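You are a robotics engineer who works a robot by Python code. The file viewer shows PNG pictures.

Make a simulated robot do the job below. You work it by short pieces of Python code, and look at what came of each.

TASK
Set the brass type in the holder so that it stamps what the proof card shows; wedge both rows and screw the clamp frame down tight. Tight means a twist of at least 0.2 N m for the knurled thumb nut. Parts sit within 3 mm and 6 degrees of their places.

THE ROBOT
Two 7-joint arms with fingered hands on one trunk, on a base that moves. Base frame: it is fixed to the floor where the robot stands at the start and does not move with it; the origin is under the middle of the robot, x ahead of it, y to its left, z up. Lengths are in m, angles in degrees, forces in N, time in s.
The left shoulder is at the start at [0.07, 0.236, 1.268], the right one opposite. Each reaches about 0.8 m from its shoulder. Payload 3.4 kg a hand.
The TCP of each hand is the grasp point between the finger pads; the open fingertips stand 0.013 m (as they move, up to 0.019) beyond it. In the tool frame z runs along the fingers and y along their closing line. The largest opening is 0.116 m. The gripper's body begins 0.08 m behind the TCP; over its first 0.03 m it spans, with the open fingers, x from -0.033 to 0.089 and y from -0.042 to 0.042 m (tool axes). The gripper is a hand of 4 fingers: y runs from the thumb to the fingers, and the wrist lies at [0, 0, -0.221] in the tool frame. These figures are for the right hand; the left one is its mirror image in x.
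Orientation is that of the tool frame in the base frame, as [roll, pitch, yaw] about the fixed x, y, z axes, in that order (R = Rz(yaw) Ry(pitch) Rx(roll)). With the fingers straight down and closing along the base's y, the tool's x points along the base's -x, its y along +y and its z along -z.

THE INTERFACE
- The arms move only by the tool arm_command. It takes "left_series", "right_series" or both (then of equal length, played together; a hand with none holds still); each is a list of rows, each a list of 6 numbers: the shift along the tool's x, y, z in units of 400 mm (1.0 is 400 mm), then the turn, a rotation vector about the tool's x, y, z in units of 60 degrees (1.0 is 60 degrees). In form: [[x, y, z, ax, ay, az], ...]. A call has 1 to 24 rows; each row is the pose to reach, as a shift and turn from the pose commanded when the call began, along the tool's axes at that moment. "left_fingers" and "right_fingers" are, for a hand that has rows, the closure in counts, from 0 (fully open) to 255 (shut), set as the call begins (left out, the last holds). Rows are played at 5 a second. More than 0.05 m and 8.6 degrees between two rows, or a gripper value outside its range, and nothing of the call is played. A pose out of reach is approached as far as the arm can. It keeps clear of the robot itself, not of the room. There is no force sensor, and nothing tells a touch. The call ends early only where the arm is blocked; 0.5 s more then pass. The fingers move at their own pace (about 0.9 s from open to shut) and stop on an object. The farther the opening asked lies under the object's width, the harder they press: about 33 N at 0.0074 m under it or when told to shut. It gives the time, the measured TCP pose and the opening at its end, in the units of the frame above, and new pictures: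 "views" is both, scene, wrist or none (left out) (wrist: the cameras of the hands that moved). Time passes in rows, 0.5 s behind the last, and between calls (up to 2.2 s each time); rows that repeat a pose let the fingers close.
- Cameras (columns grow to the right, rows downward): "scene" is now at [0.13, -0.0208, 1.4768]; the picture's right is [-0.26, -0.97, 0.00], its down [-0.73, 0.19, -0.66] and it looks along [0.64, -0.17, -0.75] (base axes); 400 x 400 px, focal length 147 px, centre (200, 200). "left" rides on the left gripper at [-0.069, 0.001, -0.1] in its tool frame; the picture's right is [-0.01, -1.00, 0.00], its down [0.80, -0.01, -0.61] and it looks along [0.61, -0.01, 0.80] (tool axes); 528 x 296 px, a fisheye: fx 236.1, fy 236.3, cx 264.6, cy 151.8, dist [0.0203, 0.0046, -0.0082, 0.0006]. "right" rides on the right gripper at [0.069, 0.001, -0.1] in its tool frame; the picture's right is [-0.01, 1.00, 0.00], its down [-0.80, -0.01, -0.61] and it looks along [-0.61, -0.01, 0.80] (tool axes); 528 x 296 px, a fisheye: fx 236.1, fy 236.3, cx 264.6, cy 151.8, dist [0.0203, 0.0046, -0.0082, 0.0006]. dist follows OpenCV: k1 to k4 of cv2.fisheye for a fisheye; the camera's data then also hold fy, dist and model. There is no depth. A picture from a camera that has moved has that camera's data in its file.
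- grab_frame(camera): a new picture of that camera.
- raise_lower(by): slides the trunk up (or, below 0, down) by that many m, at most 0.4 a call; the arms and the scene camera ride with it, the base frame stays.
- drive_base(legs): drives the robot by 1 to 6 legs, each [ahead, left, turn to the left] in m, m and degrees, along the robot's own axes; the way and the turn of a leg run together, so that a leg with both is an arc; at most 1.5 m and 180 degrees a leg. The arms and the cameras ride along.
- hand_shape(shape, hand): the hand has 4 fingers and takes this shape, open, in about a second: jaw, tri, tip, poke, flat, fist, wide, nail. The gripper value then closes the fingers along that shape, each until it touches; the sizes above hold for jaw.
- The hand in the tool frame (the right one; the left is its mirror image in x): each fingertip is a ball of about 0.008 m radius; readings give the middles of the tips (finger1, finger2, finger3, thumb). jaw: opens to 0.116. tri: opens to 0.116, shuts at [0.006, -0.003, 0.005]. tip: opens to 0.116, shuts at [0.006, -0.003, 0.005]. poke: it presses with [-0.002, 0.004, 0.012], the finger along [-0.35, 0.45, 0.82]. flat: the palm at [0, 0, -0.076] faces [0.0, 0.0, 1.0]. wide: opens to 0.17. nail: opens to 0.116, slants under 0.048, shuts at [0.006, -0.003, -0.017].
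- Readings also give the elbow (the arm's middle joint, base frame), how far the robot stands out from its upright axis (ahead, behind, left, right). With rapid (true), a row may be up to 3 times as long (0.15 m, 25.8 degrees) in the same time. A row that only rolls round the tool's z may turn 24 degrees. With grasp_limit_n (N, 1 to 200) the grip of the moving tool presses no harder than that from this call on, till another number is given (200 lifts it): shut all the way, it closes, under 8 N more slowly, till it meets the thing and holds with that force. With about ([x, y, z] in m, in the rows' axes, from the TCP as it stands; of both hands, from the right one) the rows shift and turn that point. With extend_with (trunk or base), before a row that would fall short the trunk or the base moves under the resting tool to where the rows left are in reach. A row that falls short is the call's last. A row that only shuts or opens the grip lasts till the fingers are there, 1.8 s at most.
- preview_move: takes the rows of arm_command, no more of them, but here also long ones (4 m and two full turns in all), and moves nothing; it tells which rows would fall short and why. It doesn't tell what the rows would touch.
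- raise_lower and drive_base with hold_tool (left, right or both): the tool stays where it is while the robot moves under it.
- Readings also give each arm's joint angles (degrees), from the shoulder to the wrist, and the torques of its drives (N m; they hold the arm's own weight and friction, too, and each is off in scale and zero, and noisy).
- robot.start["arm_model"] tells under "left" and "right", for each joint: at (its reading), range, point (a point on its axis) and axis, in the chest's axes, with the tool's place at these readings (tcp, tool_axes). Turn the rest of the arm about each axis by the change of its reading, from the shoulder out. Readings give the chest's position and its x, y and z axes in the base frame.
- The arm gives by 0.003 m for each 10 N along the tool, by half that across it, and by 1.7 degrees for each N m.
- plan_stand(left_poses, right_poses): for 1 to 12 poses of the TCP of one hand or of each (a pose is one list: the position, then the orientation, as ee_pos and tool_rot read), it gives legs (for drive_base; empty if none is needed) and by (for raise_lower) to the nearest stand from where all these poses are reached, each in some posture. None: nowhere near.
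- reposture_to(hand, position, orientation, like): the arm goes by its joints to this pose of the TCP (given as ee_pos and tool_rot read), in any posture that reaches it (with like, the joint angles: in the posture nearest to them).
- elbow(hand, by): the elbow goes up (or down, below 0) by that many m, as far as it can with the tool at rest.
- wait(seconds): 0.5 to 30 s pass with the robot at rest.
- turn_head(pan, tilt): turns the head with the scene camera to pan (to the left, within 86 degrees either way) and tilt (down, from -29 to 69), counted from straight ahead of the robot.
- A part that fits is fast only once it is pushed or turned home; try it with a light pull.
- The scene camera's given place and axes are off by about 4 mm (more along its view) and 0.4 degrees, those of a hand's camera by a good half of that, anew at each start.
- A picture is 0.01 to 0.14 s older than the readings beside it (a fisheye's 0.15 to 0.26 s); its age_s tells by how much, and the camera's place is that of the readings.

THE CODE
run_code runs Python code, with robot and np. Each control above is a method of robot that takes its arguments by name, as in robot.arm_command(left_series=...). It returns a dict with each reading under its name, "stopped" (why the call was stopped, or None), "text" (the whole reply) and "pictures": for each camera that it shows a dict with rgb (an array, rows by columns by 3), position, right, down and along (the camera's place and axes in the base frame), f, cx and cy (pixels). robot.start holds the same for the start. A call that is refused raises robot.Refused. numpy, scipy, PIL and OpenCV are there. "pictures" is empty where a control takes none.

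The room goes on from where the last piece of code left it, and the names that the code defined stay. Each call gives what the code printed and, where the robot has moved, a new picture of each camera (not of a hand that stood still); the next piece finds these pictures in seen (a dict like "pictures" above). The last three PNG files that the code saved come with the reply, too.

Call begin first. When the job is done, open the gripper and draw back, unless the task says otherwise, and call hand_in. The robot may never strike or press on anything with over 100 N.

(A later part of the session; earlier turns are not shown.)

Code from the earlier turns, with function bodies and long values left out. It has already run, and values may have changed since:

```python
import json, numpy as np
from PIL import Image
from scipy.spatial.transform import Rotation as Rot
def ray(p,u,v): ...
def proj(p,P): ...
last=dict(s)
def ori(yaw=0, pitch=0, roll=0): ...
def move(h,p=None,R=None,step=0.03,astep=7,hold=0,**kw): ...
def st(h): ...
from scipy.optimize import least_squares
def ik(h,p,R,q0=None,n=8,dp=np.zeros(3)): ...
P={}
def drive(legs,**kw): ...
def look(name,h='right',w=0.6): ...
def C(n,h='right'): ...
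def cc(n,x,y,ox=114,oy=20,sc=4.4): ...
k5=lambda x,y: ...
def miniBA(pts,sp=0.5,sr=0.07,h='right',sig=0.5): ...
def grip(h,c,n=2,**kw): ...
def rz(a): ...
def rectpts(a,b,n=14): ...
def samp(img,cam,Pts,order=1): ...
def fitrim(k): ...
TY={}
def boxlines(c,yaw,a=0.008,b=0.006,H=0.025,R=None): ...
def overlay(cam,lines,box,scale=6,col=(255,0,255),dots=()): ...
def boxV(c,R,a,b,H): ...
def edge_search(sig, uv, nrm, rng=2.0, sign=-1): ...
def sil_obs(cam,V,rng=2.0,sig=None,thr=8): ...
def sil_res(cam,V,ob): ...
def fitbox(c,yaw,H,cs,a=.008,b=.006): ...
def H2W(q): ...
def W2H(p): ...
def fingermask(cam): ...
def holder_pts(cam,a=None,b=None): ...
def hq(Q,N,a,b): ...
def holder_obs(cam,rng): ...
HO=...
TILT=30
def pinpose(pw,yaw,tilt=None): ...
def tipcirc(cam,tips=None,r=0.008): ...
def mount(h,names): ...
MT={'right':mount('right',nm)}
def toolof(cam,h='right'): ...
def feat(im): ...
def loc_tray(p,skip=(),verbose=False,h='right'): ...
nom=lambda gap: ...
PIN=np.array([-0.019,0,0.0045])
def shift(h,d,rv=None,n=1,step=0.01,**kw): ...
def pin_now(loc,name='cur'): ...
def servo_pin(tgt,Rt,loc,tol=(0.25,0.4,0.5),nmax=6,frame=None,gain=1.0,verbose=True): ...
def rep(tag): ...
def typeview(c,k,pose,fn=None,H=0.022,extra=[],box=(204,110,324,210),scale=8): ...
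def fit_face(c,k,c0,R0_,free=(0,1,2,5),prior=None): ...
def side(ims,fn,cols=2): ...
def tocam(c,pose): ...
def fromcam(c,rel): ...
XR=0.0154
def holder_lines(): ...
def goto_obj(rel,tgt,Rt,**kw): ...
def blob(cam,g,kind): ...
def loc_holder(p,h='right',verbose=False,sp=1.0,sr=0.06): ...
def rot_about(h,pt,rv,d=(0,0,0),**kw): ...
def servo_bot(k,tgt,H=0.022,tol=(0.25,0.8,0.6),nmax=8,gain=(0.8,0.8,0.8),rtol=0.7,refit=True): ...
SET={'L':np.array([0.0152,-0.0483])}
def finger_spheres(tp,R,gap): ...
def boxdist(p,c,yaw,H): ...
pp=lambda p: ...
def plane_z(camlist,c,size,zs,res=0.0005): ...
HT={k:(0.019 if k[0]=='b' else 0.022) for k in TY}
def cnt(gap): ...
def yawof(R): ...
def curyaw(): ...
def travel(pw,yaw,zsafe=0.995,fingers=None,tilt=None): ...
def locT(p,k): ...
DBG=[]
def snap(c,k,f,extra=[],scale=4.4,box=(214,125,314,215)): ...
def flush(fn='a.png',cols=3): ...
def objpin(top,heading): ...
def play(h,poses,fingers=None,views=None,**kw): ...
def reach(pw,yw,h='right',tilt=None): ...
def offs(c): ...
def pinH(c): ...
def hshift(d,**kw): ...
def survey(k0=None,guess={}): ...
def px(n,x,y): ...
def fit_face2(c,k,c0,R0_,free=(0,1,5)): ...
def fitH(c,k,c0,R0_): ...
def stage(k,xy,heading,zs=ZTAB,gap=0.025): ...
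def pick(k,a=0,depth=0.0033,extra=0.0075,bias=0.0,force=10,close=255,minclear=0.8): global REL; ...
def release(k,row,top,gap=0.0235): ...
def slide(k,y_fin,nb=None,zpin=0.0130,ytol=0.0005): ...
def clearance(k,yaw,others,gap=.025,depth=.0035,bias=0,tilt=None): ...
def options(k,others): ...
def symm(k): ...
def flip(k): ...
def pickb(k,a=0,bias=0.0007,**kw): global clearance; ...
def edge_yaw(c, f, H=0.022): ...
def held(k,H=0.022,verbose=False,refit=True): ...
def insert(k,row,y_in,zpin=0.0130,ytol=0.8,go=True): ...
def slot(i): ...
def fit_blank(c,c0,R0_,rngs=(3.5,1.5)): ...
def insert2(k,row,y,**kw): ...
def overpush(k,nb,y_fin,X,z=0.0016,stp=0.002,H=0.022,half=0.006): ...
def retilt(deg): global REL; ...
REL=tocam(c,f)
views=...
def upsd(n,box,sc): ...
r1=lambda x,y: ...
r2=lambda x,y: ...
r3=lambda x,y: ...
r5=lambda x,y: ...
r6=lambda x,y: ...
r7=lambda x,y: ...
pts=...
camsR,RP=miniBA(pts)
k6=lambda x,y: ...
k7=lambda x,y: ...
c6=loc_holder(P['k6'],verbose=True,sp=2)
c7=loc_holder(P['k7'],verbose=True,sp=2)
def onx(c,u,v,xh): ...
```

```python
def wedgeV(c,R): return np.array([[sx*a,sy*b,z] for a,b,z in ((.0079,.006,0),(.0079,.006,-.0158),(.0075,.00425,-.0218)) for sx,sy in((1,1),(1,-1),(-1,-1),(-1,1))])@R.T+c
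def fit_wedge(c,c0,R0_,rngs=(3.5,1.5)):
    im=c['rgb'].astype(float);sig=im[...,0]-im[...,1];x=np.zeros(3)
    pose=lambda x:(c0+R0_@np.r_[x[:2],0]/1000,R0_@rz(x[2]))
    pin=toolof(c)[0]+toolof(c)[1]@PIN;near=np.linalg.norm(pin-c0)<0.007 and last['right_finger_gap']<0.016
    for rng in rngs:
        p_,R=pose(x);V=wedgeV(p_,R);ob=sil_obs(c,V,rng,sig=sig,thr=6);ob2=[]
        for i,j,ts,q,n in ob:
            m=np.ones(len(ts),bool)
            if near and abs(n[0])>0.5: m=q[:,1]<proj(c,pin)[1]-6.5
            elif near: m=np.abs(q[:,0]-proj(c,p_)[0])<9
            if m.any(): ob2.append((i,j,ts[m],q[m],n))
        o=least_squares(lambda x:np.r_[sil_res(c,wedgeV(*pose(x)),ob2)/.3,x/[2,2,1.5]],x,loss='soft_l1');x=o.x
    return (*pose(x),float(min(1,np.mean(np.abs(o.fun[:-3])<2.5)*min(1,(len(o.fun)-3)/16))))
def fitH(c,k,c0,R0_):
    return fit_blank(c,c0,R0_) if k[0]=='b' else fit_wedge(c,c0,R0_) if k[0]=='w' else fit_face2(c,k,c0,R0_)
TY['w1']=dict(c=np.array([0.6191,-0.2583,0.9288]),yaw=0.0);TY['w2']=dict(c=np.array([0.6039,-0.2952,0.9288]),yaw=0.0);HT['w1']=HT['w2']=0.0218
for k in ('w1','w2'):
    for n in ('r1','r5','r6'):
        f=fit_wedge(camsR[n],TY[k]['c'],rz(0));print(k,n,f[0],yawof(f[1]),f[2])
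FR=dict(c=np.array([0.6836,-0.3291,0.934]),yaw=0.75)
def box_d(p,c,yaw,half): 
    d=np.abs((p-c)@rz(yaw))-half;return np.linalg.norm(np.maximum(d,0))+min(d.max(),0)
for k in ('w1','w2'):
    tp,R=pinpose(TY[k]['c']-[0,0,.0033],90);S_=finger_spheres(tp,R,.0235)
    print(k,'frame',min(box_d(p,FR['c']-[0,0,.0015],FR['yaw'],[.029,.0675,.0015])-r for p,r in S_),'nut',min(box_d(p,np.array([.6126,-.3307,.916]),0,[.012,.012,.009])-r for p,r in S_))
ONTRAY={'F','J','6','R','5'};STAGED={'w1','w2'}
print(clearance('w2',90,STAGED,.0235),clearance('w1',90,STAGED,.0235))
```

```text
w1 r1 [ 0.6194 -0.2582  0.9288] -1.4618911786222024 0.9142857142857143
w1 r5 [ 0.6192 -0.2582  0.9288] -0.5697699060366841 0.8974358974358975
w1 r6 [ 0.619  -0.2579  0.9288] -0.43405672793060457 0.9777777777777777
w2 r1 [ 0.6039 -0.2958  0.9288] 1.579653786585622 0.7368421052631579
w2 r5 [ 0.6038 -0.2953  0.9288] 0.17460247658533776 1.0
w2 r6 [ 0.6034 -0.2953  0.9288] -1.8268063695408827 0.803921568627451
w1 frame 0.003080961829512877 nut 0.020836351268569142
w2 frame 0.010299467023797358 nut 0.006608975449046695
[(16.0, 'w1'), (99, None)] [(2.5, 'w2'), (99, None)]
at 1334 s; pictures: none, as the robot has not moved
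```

```python
DBG.clear()
TY['w2']['yaw']=TY['w1']['yaw']=0.2
pickb('w2',0,bias=0.0005)
c=C('cur');c['tool']=toolof(c);f=fromcam(c,REL);print('in tool yaw',yawof((c['tool'][1]@ori(90,TILT).T).T@f[1]),edge_yaw(c,f))
def wl(f):
    V=wedgeV(f[0],f[1]);return [(V[4*l+i],V[4*l+(i+1)%4]) for l in range(3) for i in range(4)]
overlay(c,wl(f),(234,140,294,195),16).save('b.png');flush()
print(reach(H2W([XR,0.07,0.03]),90,tilt=48))
```

```text
pick w2 yaw 90 clear [(15.6, 'w1'), (99, None)] (0.0, 20.0, array([  96.,   55., -111.,  101., -110.,   95.,   47.]))
  it 1 e [-0.13 -0.19  0.01] rv [-0.2 -0.1  0.4] obj [ 0.  -0.7  0. ] 1.0
  gap 0.0041 [ 0.0129 -0.0136] moved [0.69 0.48 0.  ] -0.1 pin-face [-0.73 -0.05 -3.61]
  lifted slip [-0.02 -0.04 -0.  ] 0.2 ncc 1.0 rel [ -1.44   9.19 129.42]
in tool yaw 0.5774356260082657 [(np.float64(1.56), np.float64(-0.48), 7), (np.float64(-1.13), np.float64(-0.54), 15)]
(0.04, 0.2, array([  79.,  -23., -111.,   32., -108.,  112.,   54.]))
at 1351 s; pictures: scene, right, b.png, a.png
```

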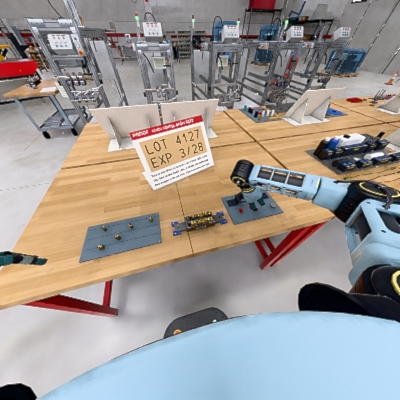

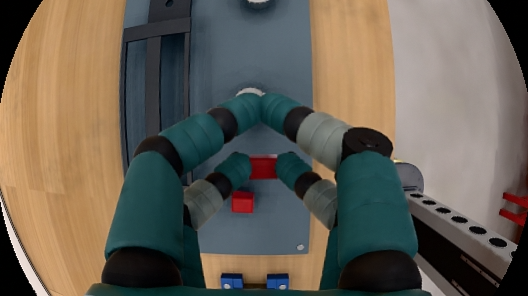

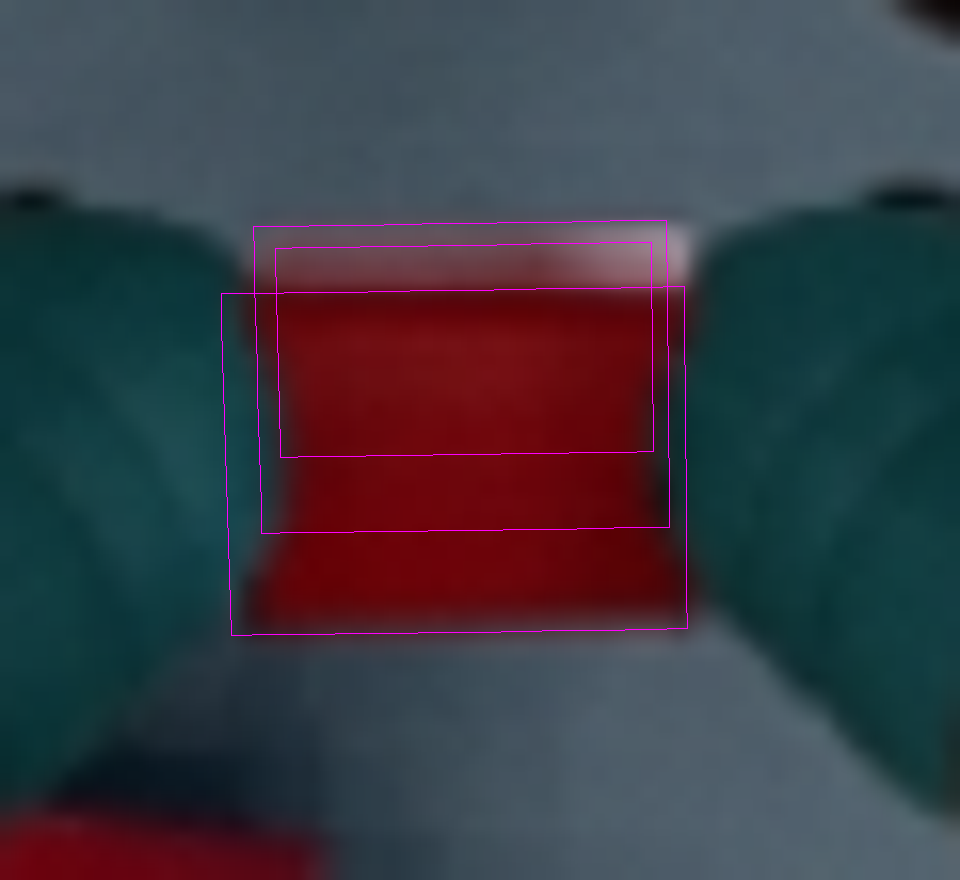

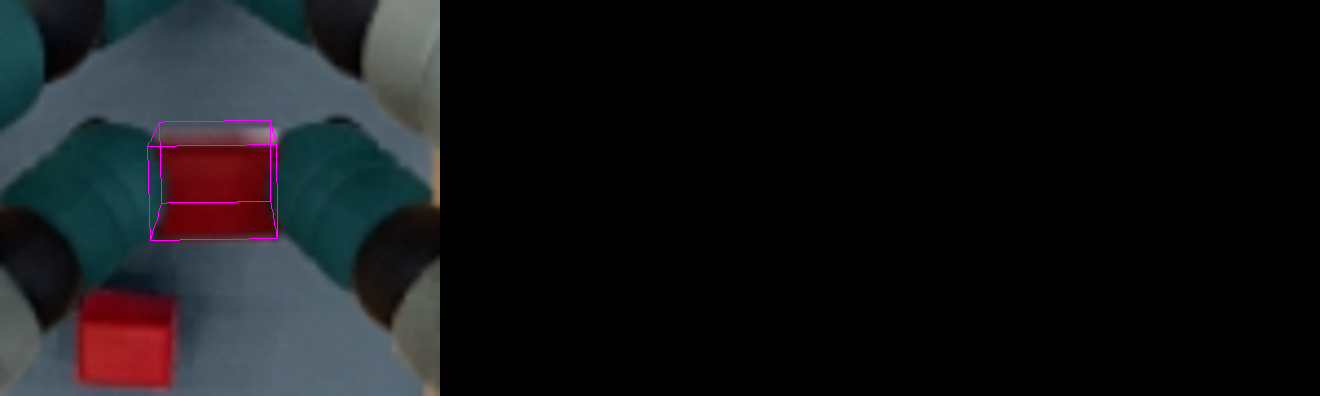

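```python
def fit_wedge(c,c0,R0_,rngs=(3.5,1.5)):
    im=c['rgb'].astype(float);sig=im[...,0]-im[...,1];x=np.zeros(3)
    ta=np.linspace(-.0045,.0045,14);tb=np.array([-.0052,-.0048,-.0044,-.0040])
    Q=np.array([[t_,.00585,0] for t_ in ta]+[[s_*.00775,t_,0] for s_ in(1,-1) for t_ in tb])
    N=np.array([[0,1,0] for t_ in ta]+[[s_,0,0] for s_ in(1,-1) for t_ in tb],float)
    pose=lambda x:(c0+R0_@np.r_[x[:2],0]/1000,R0_@rz(x[2]))
    for rng in rngs:
        p_,R=pose(x);Wp=p_+Q@R.T;uv=proj(c,Wp);n=proj(c,Wp+N@R.T*1e-4)-uv;n/=np.linalg.norm(n,axis=1)[:,None]
        off,g=edge_search(sig,uv,n,rng,-1);q=uv+off[:,None]*n;ok=g>4
        def f(x):
            p_,R=pose(x);return np.r_[np.sum((proj(c,p_+Q[ok]@R.T)-q[ok])*n[ok],1)/.3,x/[3,3,1.0]]
        o=least_squares(f,x,loss='soft_l1');x=o.x
    return (*pose(x),ok.mean())
f=fit_wedge(c,*fromcam(c,REL));REL=tocam(c,f);print(REL[0]*1000,f[2],yawof((c['tool'][1]@ori(90,TILT).T).T@f[1]))
a=overlay(c,wl(f),(234,140,294,195),11)
shift('right',[0,0,0.03],step=0.015)
r=drive([[0,0.14,0]]);st('right')
print(reach(H2W([XR,0.07,0.03]),90,tilt=48),reach(TY['w1']['c'],90),reach([0.612,-0.43,0.92],90))
RW_=rz(HO['yaw'])@Rot.from_euler('x',-17,degrees=True).as_matrix()
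mt,mR=MT['right'];po=mt+mR@REL[0];Ro=mR@REL[1];R=RW_@Ro.T
top=H2W([XR,0.063,0.018])+RW_[:,2]*0.0218
travel(top-R@(po-PIN),np.degrees(np.arctan2(-R[0,1],R[1,1])),zsafe=1.02,tilt=np.degrees(np.arcsin(R[2,0])))
c,f,top,bot,Rr_=held('w2',0.0218,verbose=True);print(c['nloc'])
b=overlay(c,wl(f)+holder_lines(),(214,110,314,205),6.4);side([a,b],'a.png')
```

```text
[ -0.8575   8.981  129.3888] 1.0 0.9987760787292727
None [0.174, 0.1657, -13.1]
right pos [ 0.6041 -0.1703  1.0068] err [0. 0. 0.] [0. 0. 0.] gap 0.0041 q [72.0, 56.8, -80.5, 102.0, -122.7, 107.0, 41.7] t 1354.2
(0.01, 12.7, array([  95.,    6., -125.,   73.,  -95.,  102.,   65.])) (0.0, 29.8, array([  80.,   61., -101.,   87., -121.,   85.,   33.])) (0.0, 44.7, array([  71.,   66.,  -92.,   60., -119.,   70.,    5.]))
  top [14.53 69.73 38.32] bot [14.54 63.38 17.47] rpy [-16.95   0.01   0.04] slip [-0.34  0.28] -0.5 ncc 0.95
(164, 2)
at 1359 s; pictures: scene, right, left, a.png
```

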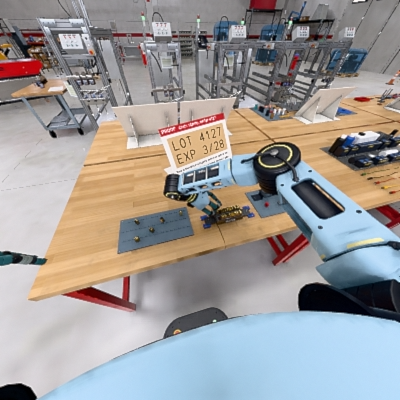

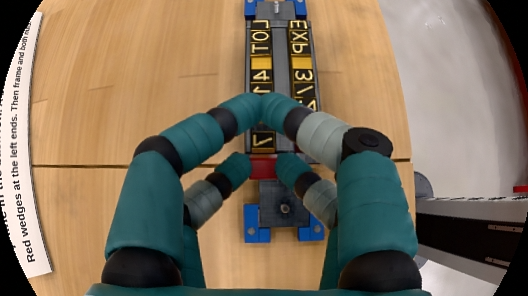

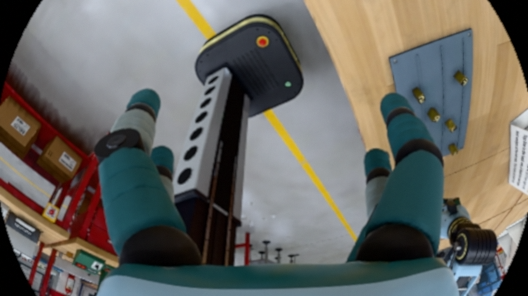

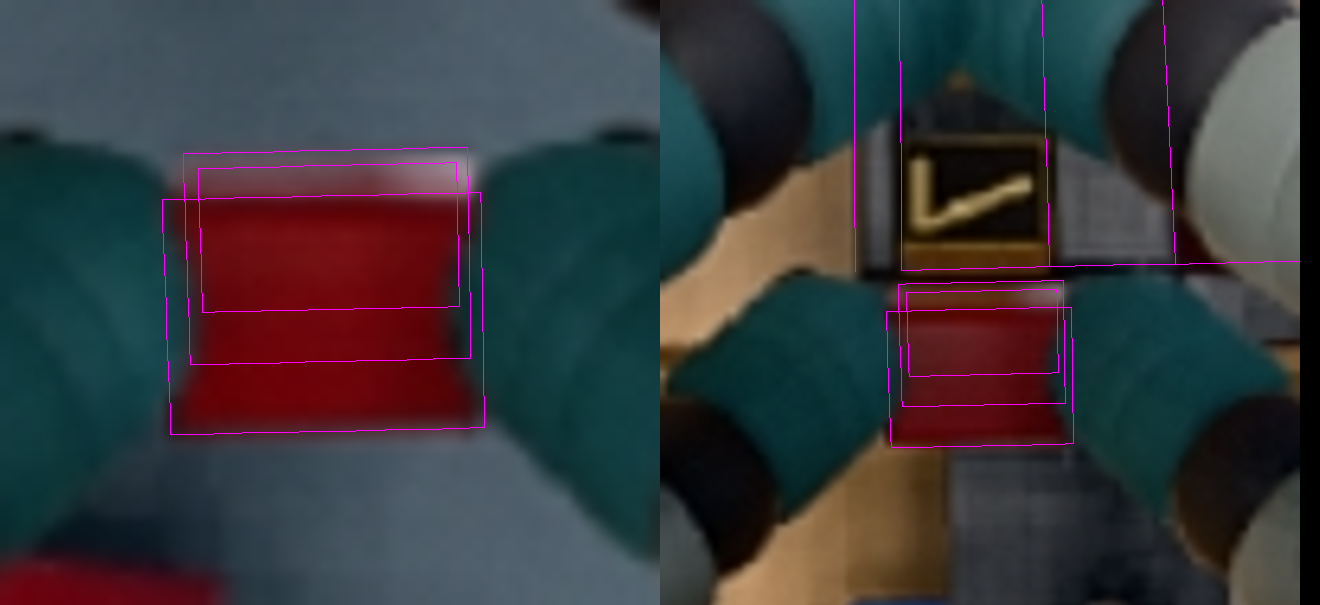

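```python
k='w2';H=0.0218;X=XR
def goto_bot(k,tgt,H,tol,nmax=6,gain=.7):
    for i in range(nmax):
        c,f,top,bot,Rr_=held(k,H,refit=False);e=np.asarray(tgt)-bot
        if np.all(np.abs(e)*1000<tol) or i==nmax-1: break
        hshift(np.where(np.abs(e)>.002,e,e*gain),step=0.004)
    return c,f,top,bot
goto_bot(k,[X,0.0615,0.007],H,(.8,1,1));c,f,top,bot=goto_bot(k,[X,0.0605,0.0036],H,(.7,1,.5));print(bot*1000)
def wpush(y_fin,z=0.0036,stp=0.002,nb='7'):
    c,f,top,bot,_=held(k,H,refit=False)
    for i in range(14):
        if bot[1]<y_fin+0.0005: break
        hshift([(X-bot[0])*.4,-min(stp,bot[1]-y_fin),(z-bot[2])*.5],step=0.001);c,f,top,bot,_=held(k,H,refit=False)
        g=H2W([SET[nb][0],min(SET[nb][1],bot[1]-.0101),.012]);fn=fitH(c,nb,g,rz(HO['yaw']));q=W2H(fn[0]);d=(bot[1]-q[1])*1000
        print('   push',(bot*1000).round(1),'nb',(q[:2]*1000).round(1),'d %.1f ncc %.2f'%(d,fn[2]))
        moved=q[1]<SET[nb][1]-0.0005
        if fn[2]>.8: SET[nb]=q[:2]
        if moved and d>11.8: print('tipping?');break
    snap(c,k,f,holder_lines());return c,f,top,bot
c,f,top,bot=wpush(0.053);flush()
```

```text
[14.8248 61.1852  3.7763]
   push [14.8 58.6  3.1] nb [15.4 47.3] d 11.3 ncc 0.95
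   push [15.2 57.7  3.9] nb [15.3 47.5] d 10.2 ncc 0.96
   push [14.8 55.2  3.3] nb [15.4 46. ] d 9.2 ncc 0.94
   push [15.3 52.4  4.3] nb [15.6 42.9] d 9.6 ncc 0.97
at 1371 s; pictures: scene, right, a.png
```

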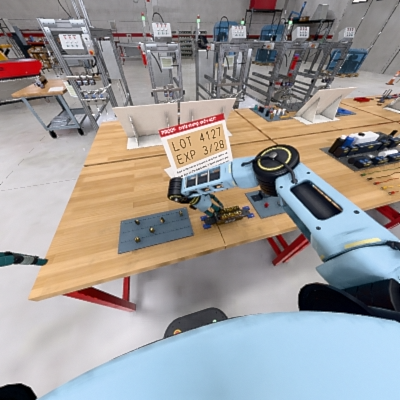

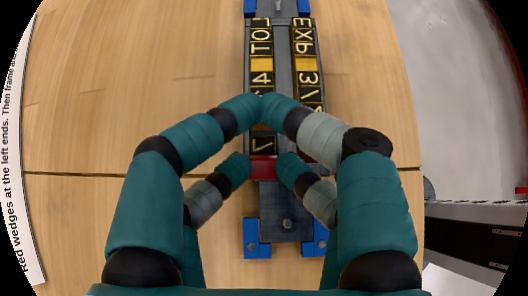

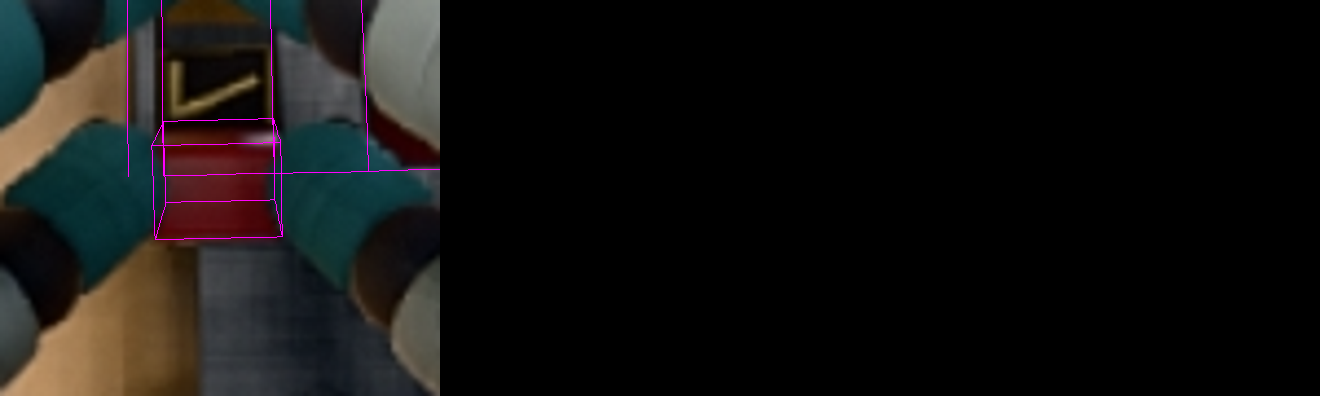

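```python
c,f,top,bot=wpush(0.0452)
hshift([0,0.003,0.002]);hshift([0,0.002,0.016],step=0.006)
c,f,top,bot,Rr_=held(k,H,refit=False)
rot_about('right',H2W(bot),rz(HO['yaw'])@Rot.from_matrix(Rr_.T).as_rotvec(degrees=True),astep=5)
c,f,top,bot,Rr_=held(k,H,verbose=True);survey();flush()
overlay(c,wl(f)+holder_lines(),(224,110,304,195),12).save('b.png')
```

```text
push [15.5 51.1  3.7] nb [15.6 42. ] d 9.1 ncc 0.97
   push [15.3 49.6  4.2] nb [15.6 39.9] d 9.7 ncc 0.95
   push [15.3 47.2  4.1] nb [15.6 37.6] d 9.6 ncc 0.96
   push [15.2 45.4  2.4] nb [15.8 35.7] d 9.7 ncc 0.96
  top [15.84 49.51 43.02] bot [15.87 49.49 21.22] rpy [-0.04 -0.06  0.17] slip [-0.02  0.23] -0.1 ncc 0.91
    L [ 15.6 -49.1] yaw 0.2 ncc 0.98 slot 0.93
    E [-15.5 -48.8] yaw 0.5 ncc 0.98 slot 0.96
    X [-15.4 -36.7] yaw 0.5 ncc 0.98 slot 1.97
    O [ 15.7 -36.6] yaw 0.0 ncc 0.97 slot 1.98
    T [ 15.8 -24.5] yaw -0.0 ncc 0.98 slot 2.98
    P [-15.2 -24.7] yaw 1.5 ncc 0.97 slot 2.97
    b1 [-15.6 -12.4] yaw 0.1 ncc 1.0 slot 3.99
    b2 [ 15.5 -12.5] yaw -0.3 ncc 1.0 slot 3.99
    4 [15.8 -0.7] yaw 0.7 ncc 0.98 slot 4.97
    3 [-15.1  -0.8] yaw -0.1 ncc 0.97 slot 4.96
    2a [-13.9  20.7] yaw -3.8 ncc 0.3 slot 6.75
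    8 [-12.7  38.2] yaw 11.8 ncc 0.22 slot 8.21
    7 [15.8 35.6] yaw -0.6 ncc 0.97 slot 7.99
at 1382 s; pictures: scene, right, a.png, b.png
```

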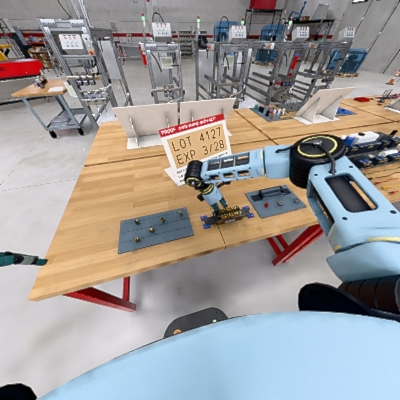

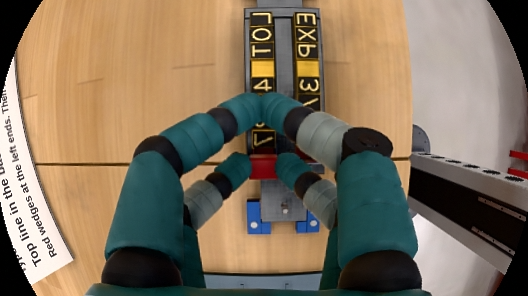

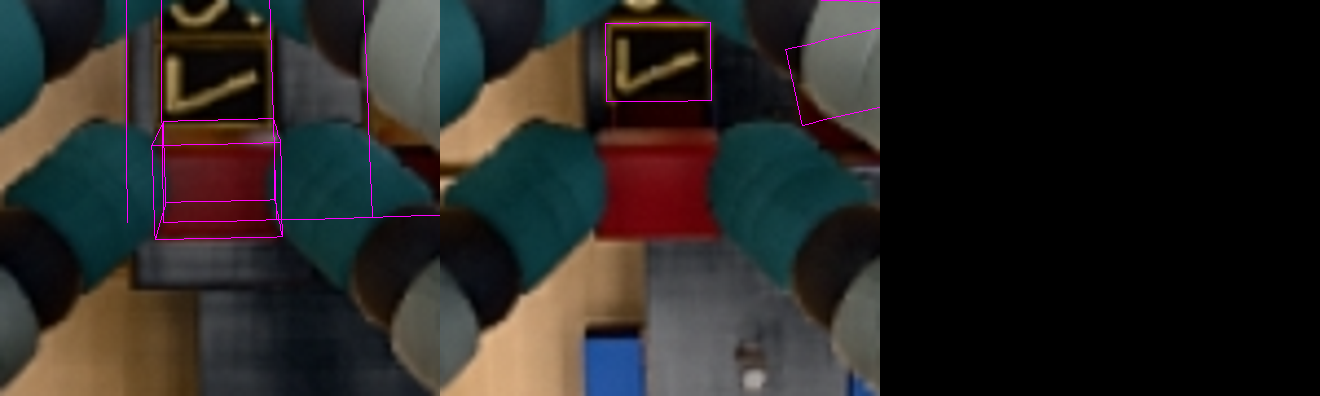

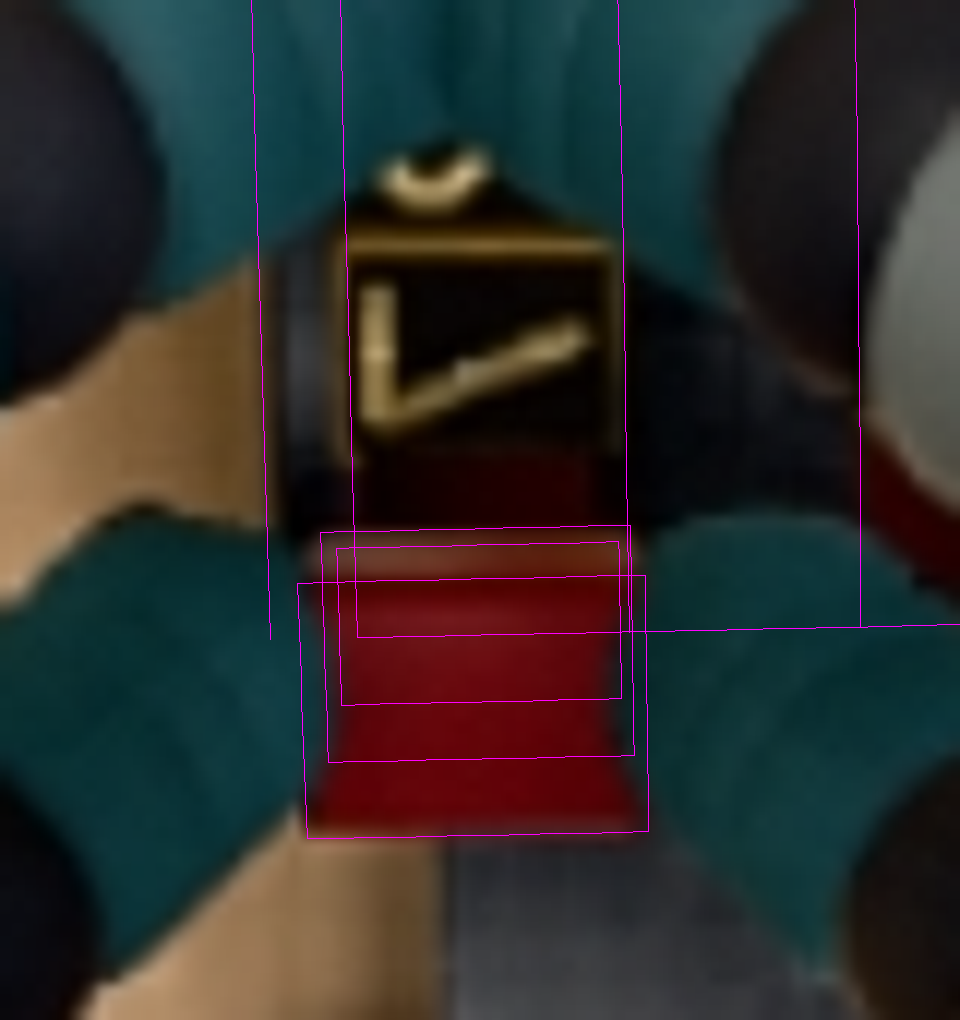

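```python
DBG.clear()
servo_bot(k,[X,0.0492,0.0145],H,tol=(.7,.7,1),nmax=5)
servo_bot(k,[X,0.0490,0.006],H,tol=(.6,.7,1),nmax=4)
c,f,top,bot=insert(k,1,0.0487,go=False,ytol=0.6,zpin=0.0142)
r=grip('right',cnt(0.0225),n=3);c,pin,R=pin_now(loc_holder);print(np.array(r['right_fingertips'])[1:3,1])
f=fitH(c,k,H2W([XR,0.048,0.0118]),rz(HO['yaw']));print(W2H(f[0])*1000,f[2]);snap(c,k,f,holder_lines());flush()
```

```text
over mouth [15.47 48.37  1.52] True
  inserted bot [16.04 48.67 -4.23] pin z 14.0 lag [-0.4 -0.3 -0.4] slip [-0.15  0.42]
[ 0.019  -0.0188]
[15.2612 47.6128 11.8   ] 1.0
at 1403 s; pictures: scene, right, a.png
```

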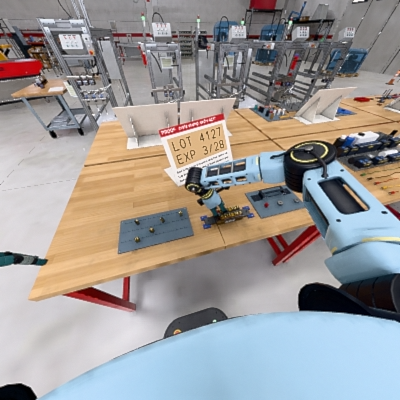

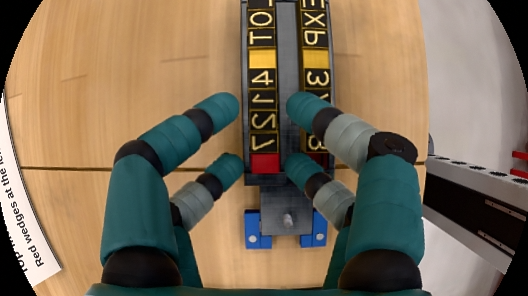

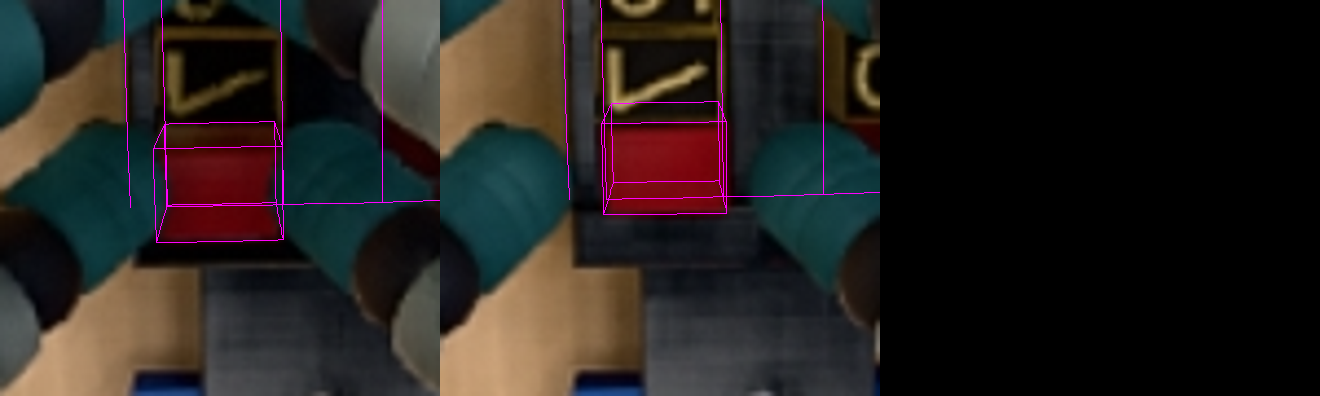

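```python
hshift([0,0,0.008],step=0.004);hshift([0,0,0.012],step=0.006)
STAGED={'w1'}
k='w1';X=-XR
pickb('w1',0,bias=0.0007,depth=0.0027,extra=0.007)
pw,yw=objpin(H2W([X,0.0495,H+0.017]),HO['yaw']);travel(pw,yw,zsafe=1.0)
servo_bot(k,[X,0.0495,0.0155],H,tol=(.7,.7,1),nmax=5)
survey()
servo_bot(k,[X,0.0492,0.006],H,tol=(.6,.7,1),nmax=4)
c,f,top,bot=insert(k,-1,0.0488,go=False,ytol=0.6,zpin=0.0163);flush()
```

```text
pick w1 yaw 90 clear [(99, None)] (0.0, 23.9, array([  89.,   64., -103.,   92., -117.,   91.,   30.]))
  it 1 e [ 0.05 -0.26  0.51] rv [0.  0.4 0.1] obj [ 0.7 -0.6  0. ] 1.0
  gap 0.0022 [ 0.0126 -0.0141] moved [0.8  0.23 0.  ] 0.2 pin-face [-0.81  0.62 -3.31]
  lifted slip [ 0.02 -0.1  -0.  ] -0.0 ncc 1.0 rel [ -1.55   8.47 129.64]
    L [ 15.7 -49.1] yaw 0.2 ncc 0.97 slot 0.93
    E [-15.4 -48.8] yaw -0.4 ncc 0.99 slot 0.96
    X [-15.3 -36.6] yaw 0.2 ncc 0.98 slot 1.98
    O [ 15.7 -36.5] yaw -0.9 ncc 0.97 slot 1.99
    T [ 15.9 -24.6] yaw 0.1 ncc 0.98 slot 2.98
    P [-15.1 -24.7] yaw 2.9 ncc 0.97 slot 2.97
    b1 [-15.6 -12.5] yaw 0.0 ncc 1.0 slot 3.98
    b2 [ 15.4 -12.4] yaw 0.0 ncc 1.0 slot 3.99
    4 [15.8 -0.5] yaw 0.7 ncc 0.98 slot 4.98
    3 [-15.   -0.8] yaw -0.2 ncc 0.96 slot 4.96
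    1 [15.7 11.3] yaw -0.9 ncc 0.98 slot 5.97
    8 [-15.6  35.7] yaw 1.8 ncc 0.89 slot 8.0
  over mouth [-15.42  49.3    1.41] True
Traceback (most recent call last):
  File "code86", line 10, in <module>
    c,f,top,bot=insert(k,-1,0.0488,go=False,ytol=0.6,zpin=0.0163);flush()
                ~~~~~~^^^^^^^^^^^^^^^^^^^^^^^^^^^^^^^^^^^^^^^^^^^
  File "code58", line 24, in insert
    if o[2]<-2.4: snap(c,k,f,holder_lines());flush();raise RuntimeError('blocked %s %s'%(bot,o))
                                                     ^^^^^^^^^^^^^^^^^^^^^^^^^^^^^^^^^^^^^^^^^^^
RuntimeError: blocked [-0.0152  0.0493 -0.0002] [-0.3913 -0.1423 -2.4115]
at 1444 s; pictures: scene, right, a.png
```

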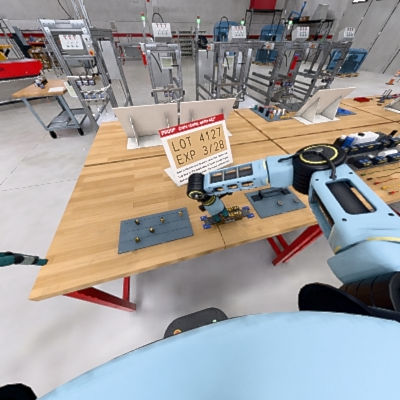

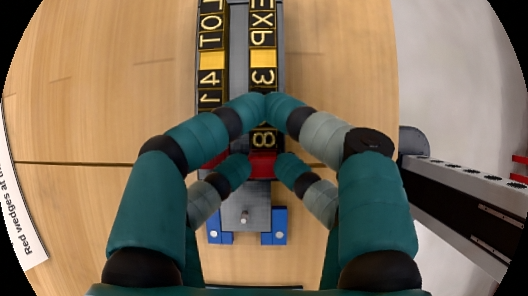

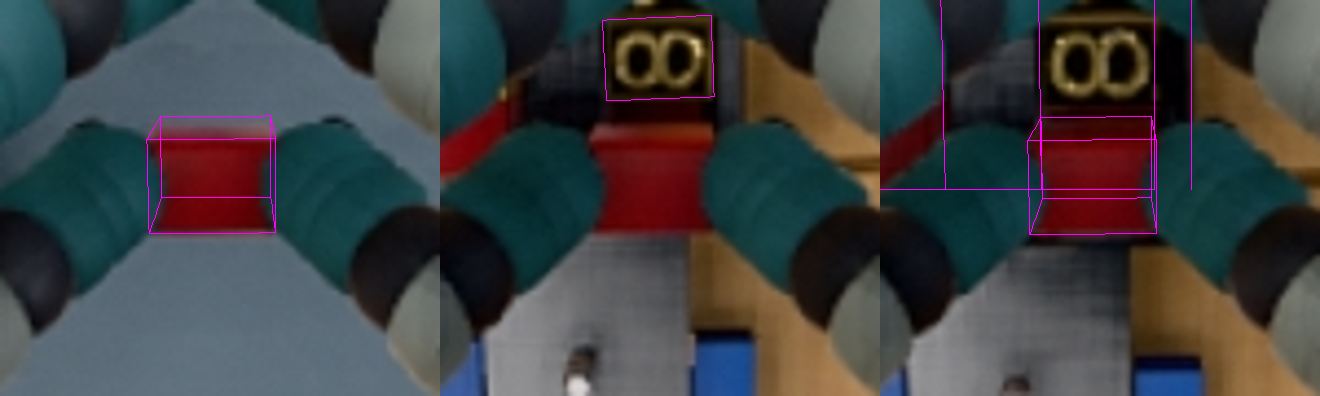

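```python
print(last['right_joint torques'])
hshift([0,0,0.004]);c,f,top,bot,_=held(k,H,verbose=True);print(last['right_joint torques'],offs(c))
c,f,top,bot,ok=servo_bot(k,[X,0.0480,0.002],H,tol=(.3,.4,.8),nmax=12,gain=(.6,.6,.6));print(bot*1000,ok)
for i in range(4):
    hshift([0,0,-0.0013]);c,f,top,bot,_=held(k,H,verbose=True);print('   pin',pinH(c)[2]*1000,offs(c),last['right_joint torques'])
    if pinH(c)[2]<0.0168: break
snap(c,k,f,holder_lines());flush()
```

```text
[11.92, -0.47, 5.53, -0.91, -0.34, 0.03, 0.01]
  top [-15.19  49.95  23.8 ] bot [-15.08  49.93   2.  ] rpy [-0.04 -0.3   0.11] slip [-0.04  0.25] 0.5 ncc 1.0
[12.01, -0.49, 5.56, -0.8, -0.22, 0.36, -0.01] [1.1275 1.7371 0.9131]
[-15.2701  47.763    2.0315] True
  top [-15.41  47.75  21.38] bot [-15.33  47.71  -0.42] rpy [-0.1  -0.23  0.12] slip [-0.07  0.34] 0.5 ncc 1.0
   pin 18.068098020727174 [0.6274 2.3883 0.3682] [12.07, -0.25, 5.51, -0.71, -0.22, 0.43, -0.03]
  top [-15.63  48.34  19.23] bot [-15.53  48.31  -2.57] rpy [-0.09 -0.26  0.15] slip [-0.06  0.36] 1.3 ncc 0.95
   pin 15.911152514311745 [0.8494 1.8265 1.2252] [12.04, -0.16, 5.45, -0.77, -0.24, 0.43, -0.02]
at 1454 s; pictures: scene, a.png
```

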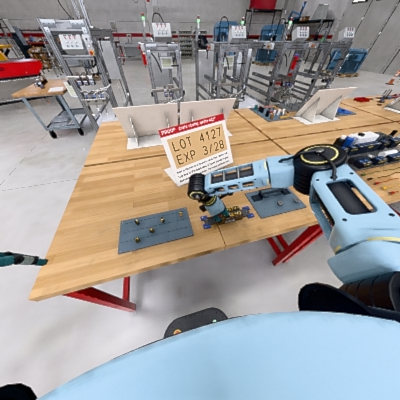

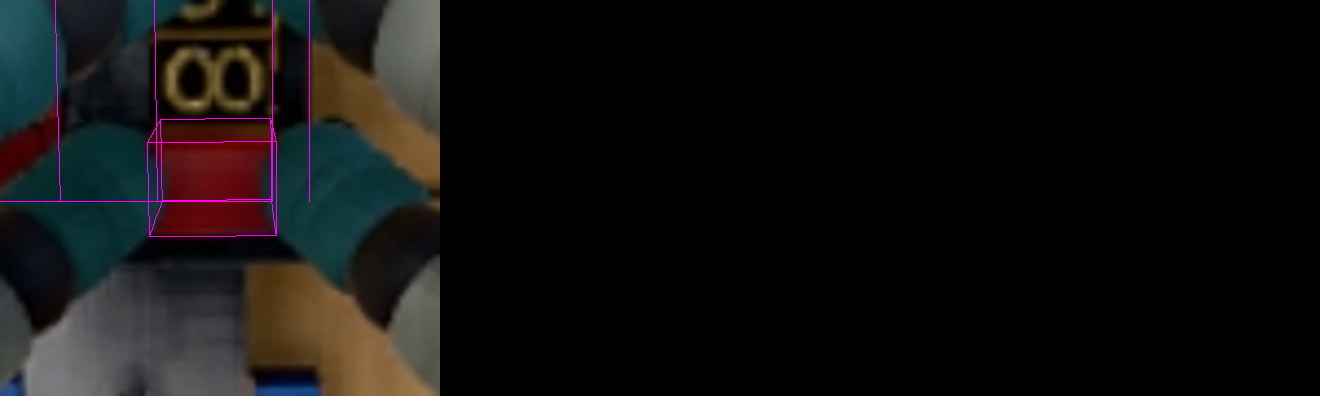

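```python
r=grip('right',cnt(0.0215),n=3);c,pin,R=pin_now(loc_holder);print(np.array(r['right_fingertips'])[1:3,1],W2H(pin)*1000)
f=fitH(c,k,H2W([-XR,0.0478,0.0118]),rz(HO['yaw']));print(W2H(f[0])*1000,f[2])
overlay(c,wl(f)[:4],(204,120,324,200),10).save('a.png')
```

```text
[ 0.018  -0.0182] [-16.7804  49.4036  16.2434]
[-15.7326  47.7957  11.8   ] 1.0
at 1456 s; pictures: scene, right, a.png
```

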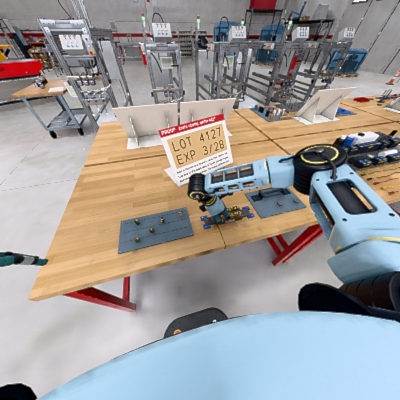

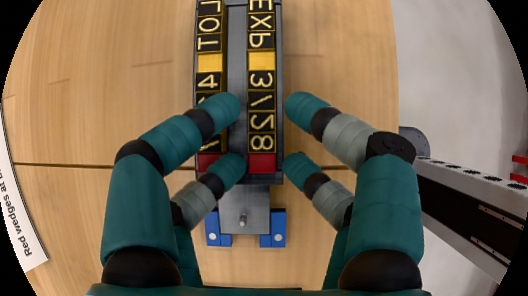

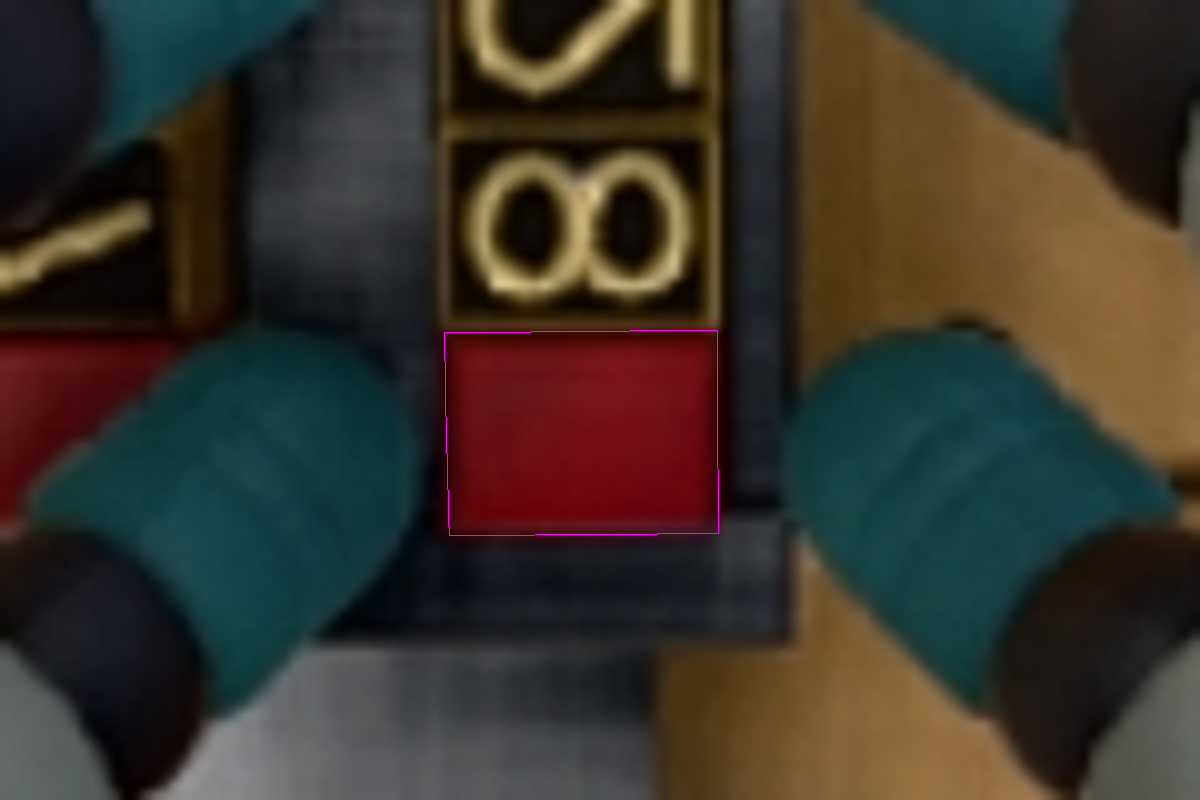

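```python
hshift([0,0,0.008],step=0.004);hshift([0,0,0.03],step=0.01)
SET['w2']=np.array([XR,.0478]);SET['w1']=np.array([-XR,.0478]);STAGED=set()
def sideview(name,yH=0.03):
    p=H2W([-0.035,yH,0.045]);R=ori(15,-35)
    move('right',p+[0,0,0.03],R,fingers=0);move('right',p,R,step=0.015);look(name);return loc_holder(P[name],sp=1.5,verbose=True)
print(ik('right',H2W([-0.035,0.03,0.045]),ori(15,-35),q0=[60,60,-90,130,-150,60,150],n=1)[0])
c=sideview('s1')
u,v=proj(c,H2W([0,0.04,0.005])).astype(int)
L=sum([wl((H2W([x_,.0478,.0118]),rz(HO['yaw'])))[:4] for x_ in (XR,-XR)],[])+boxlines(H2W([-XR,.0357,.012]),HO['yaw'],H=.0001)[:4]
side([overlay(c,[],(u-55,v-35,u+55,v+35),10).rotate(180),overlay(c,L,(u-55,v-35,u+55,v+35),10).rotate(180)],'a.png',1)
```

```text
(0.03, 9.2, array([  23.,   70.,  -43.,  135., -141.,   64.,  137.]))
loc n 37 12 dx [ 1.5  -1.89  1.89  0.01  0.01 -0.01] [('sFL', [-0.14, 0.16])]
at 1463 s; pictures: scene, right, a.png
```

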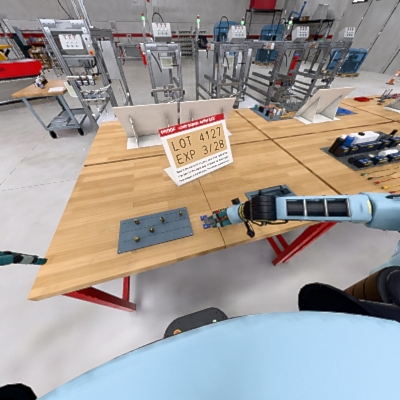

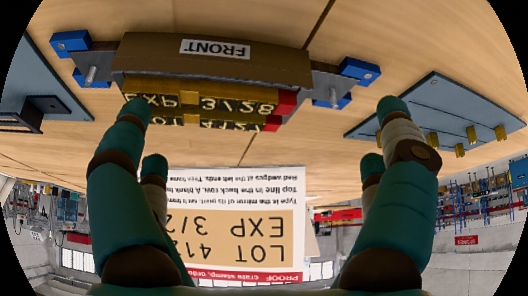

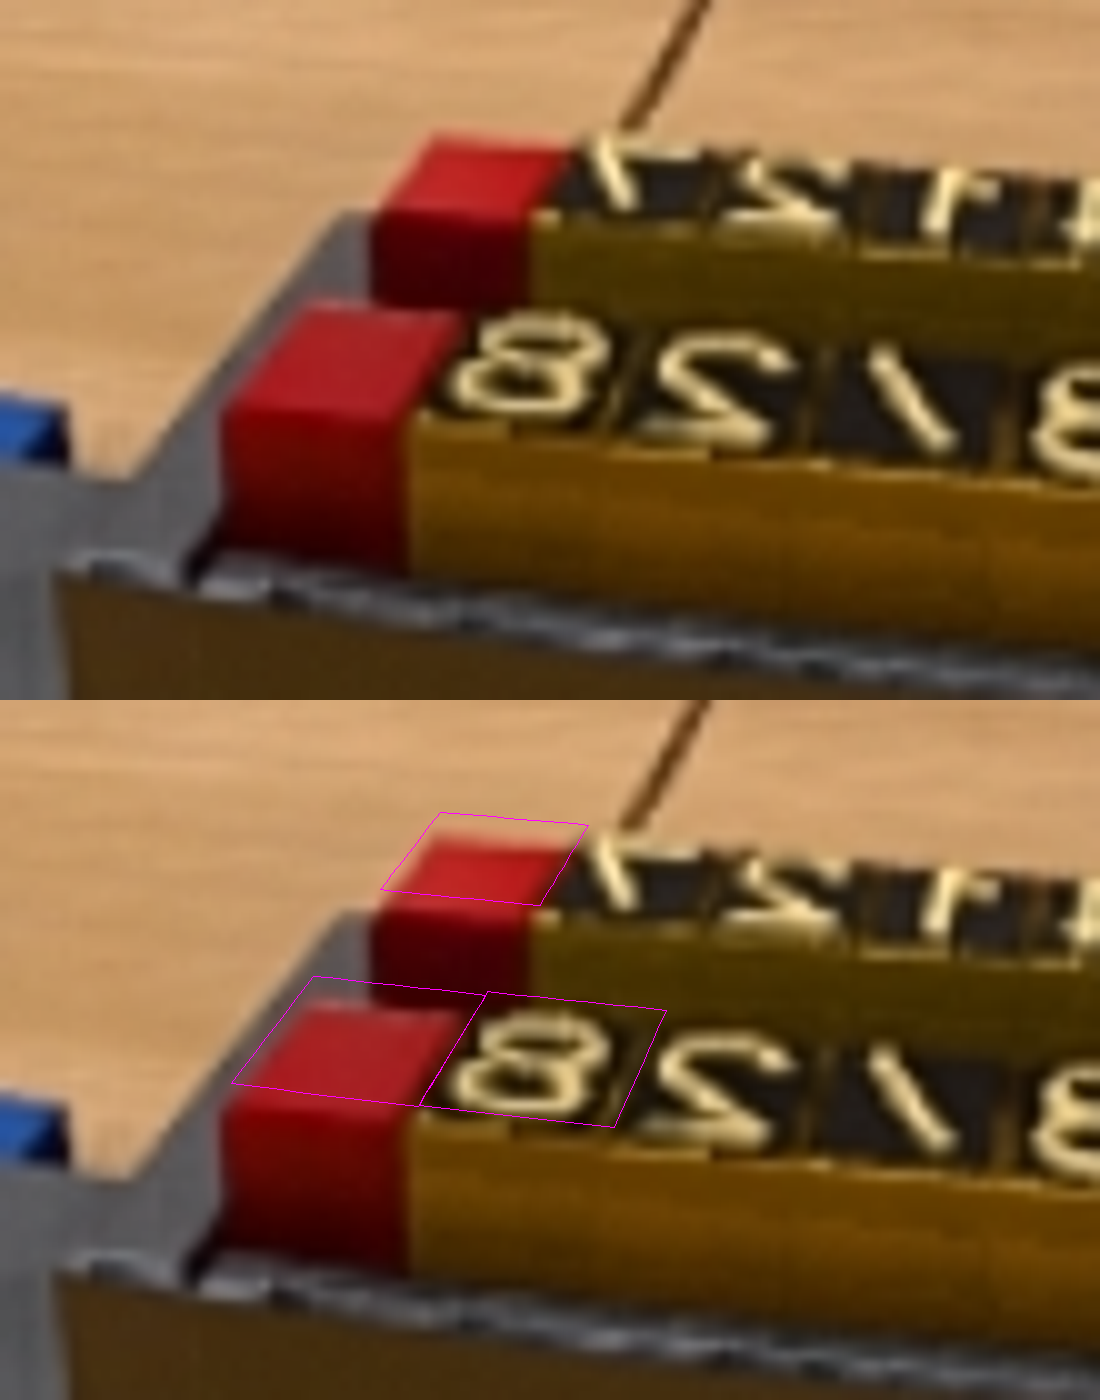

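```python
move('right',H2W([-0.035,0.03,0.085]),ori(25,-25))
travel(H2W([0,0.0535,0.035]),90+HO['yaw'],zsafe=1.02,fingers=cnt(0.012))
Rt=ori(90+HO['yaw'],TILT)
c,ok=servo_pin(H2W([0,0.0535,0.027]),Rt,loc_holder,tol=(.8,.8,1),gain=.7,verbose=False)
t0=np.array(last['right_joint torques']);o0=offs(c)
for i in range(7):
    hshift([0,0,-0.0013]);c,pin,R=pin_now(loc_holder);dt=np.array(last['right_joint torques'])-t0
    print((W2H(pin)*1000).round(1),(offs(c)-o0).round(1),dt.round(1))
    if (offs(c)-o0)[2]<-3.2 or abs(dt[0])>4: break
overlay(c,[],(204,120,324,200),10).save('a.png')
hshift([0,0,0.02],step=0.005)
```

```text
[ 0.3 53.1 25.8] [-0.3  0.7  0.6] [-0.1  0.  -0.1 -0.   0.   0.   0. ]
[ 1.1 53.1 24.4] [-1.1  0.7  0.7] [ 0.1  0.4 -0.1 -0.1 -0.   0.   0. ]
[ 0.9 53.3 24.1] [-0.9  0.5 -0.3] [-0.2  0.2 -0.   0.   0.   0.   0. ]
[ 0.7 53.5 23.8] [-0.7  0.2 -1.3] [-0.1  0.2 -0.1 -0.   0.   0.  -0. ]
[ 1.2 53.2 22. ] [-1.2  0.5 -0.8] [-0.1  0.1 -0.1  0.   0.  -0.  -0. ]
[ 0.7 53.9 21.8] [-0.7 -0.2 -1.9] [-2.3 -0.  -1.   0.8  0.6 -0.4 -0.1]
[ 1.  54.  21.8] [-1.  -0.3 -3.2] [-4.1  0.4 -2.   1.2  0.8 -0.6 -0.1]
at 1482 s; pictures: scene, right, a.png
```

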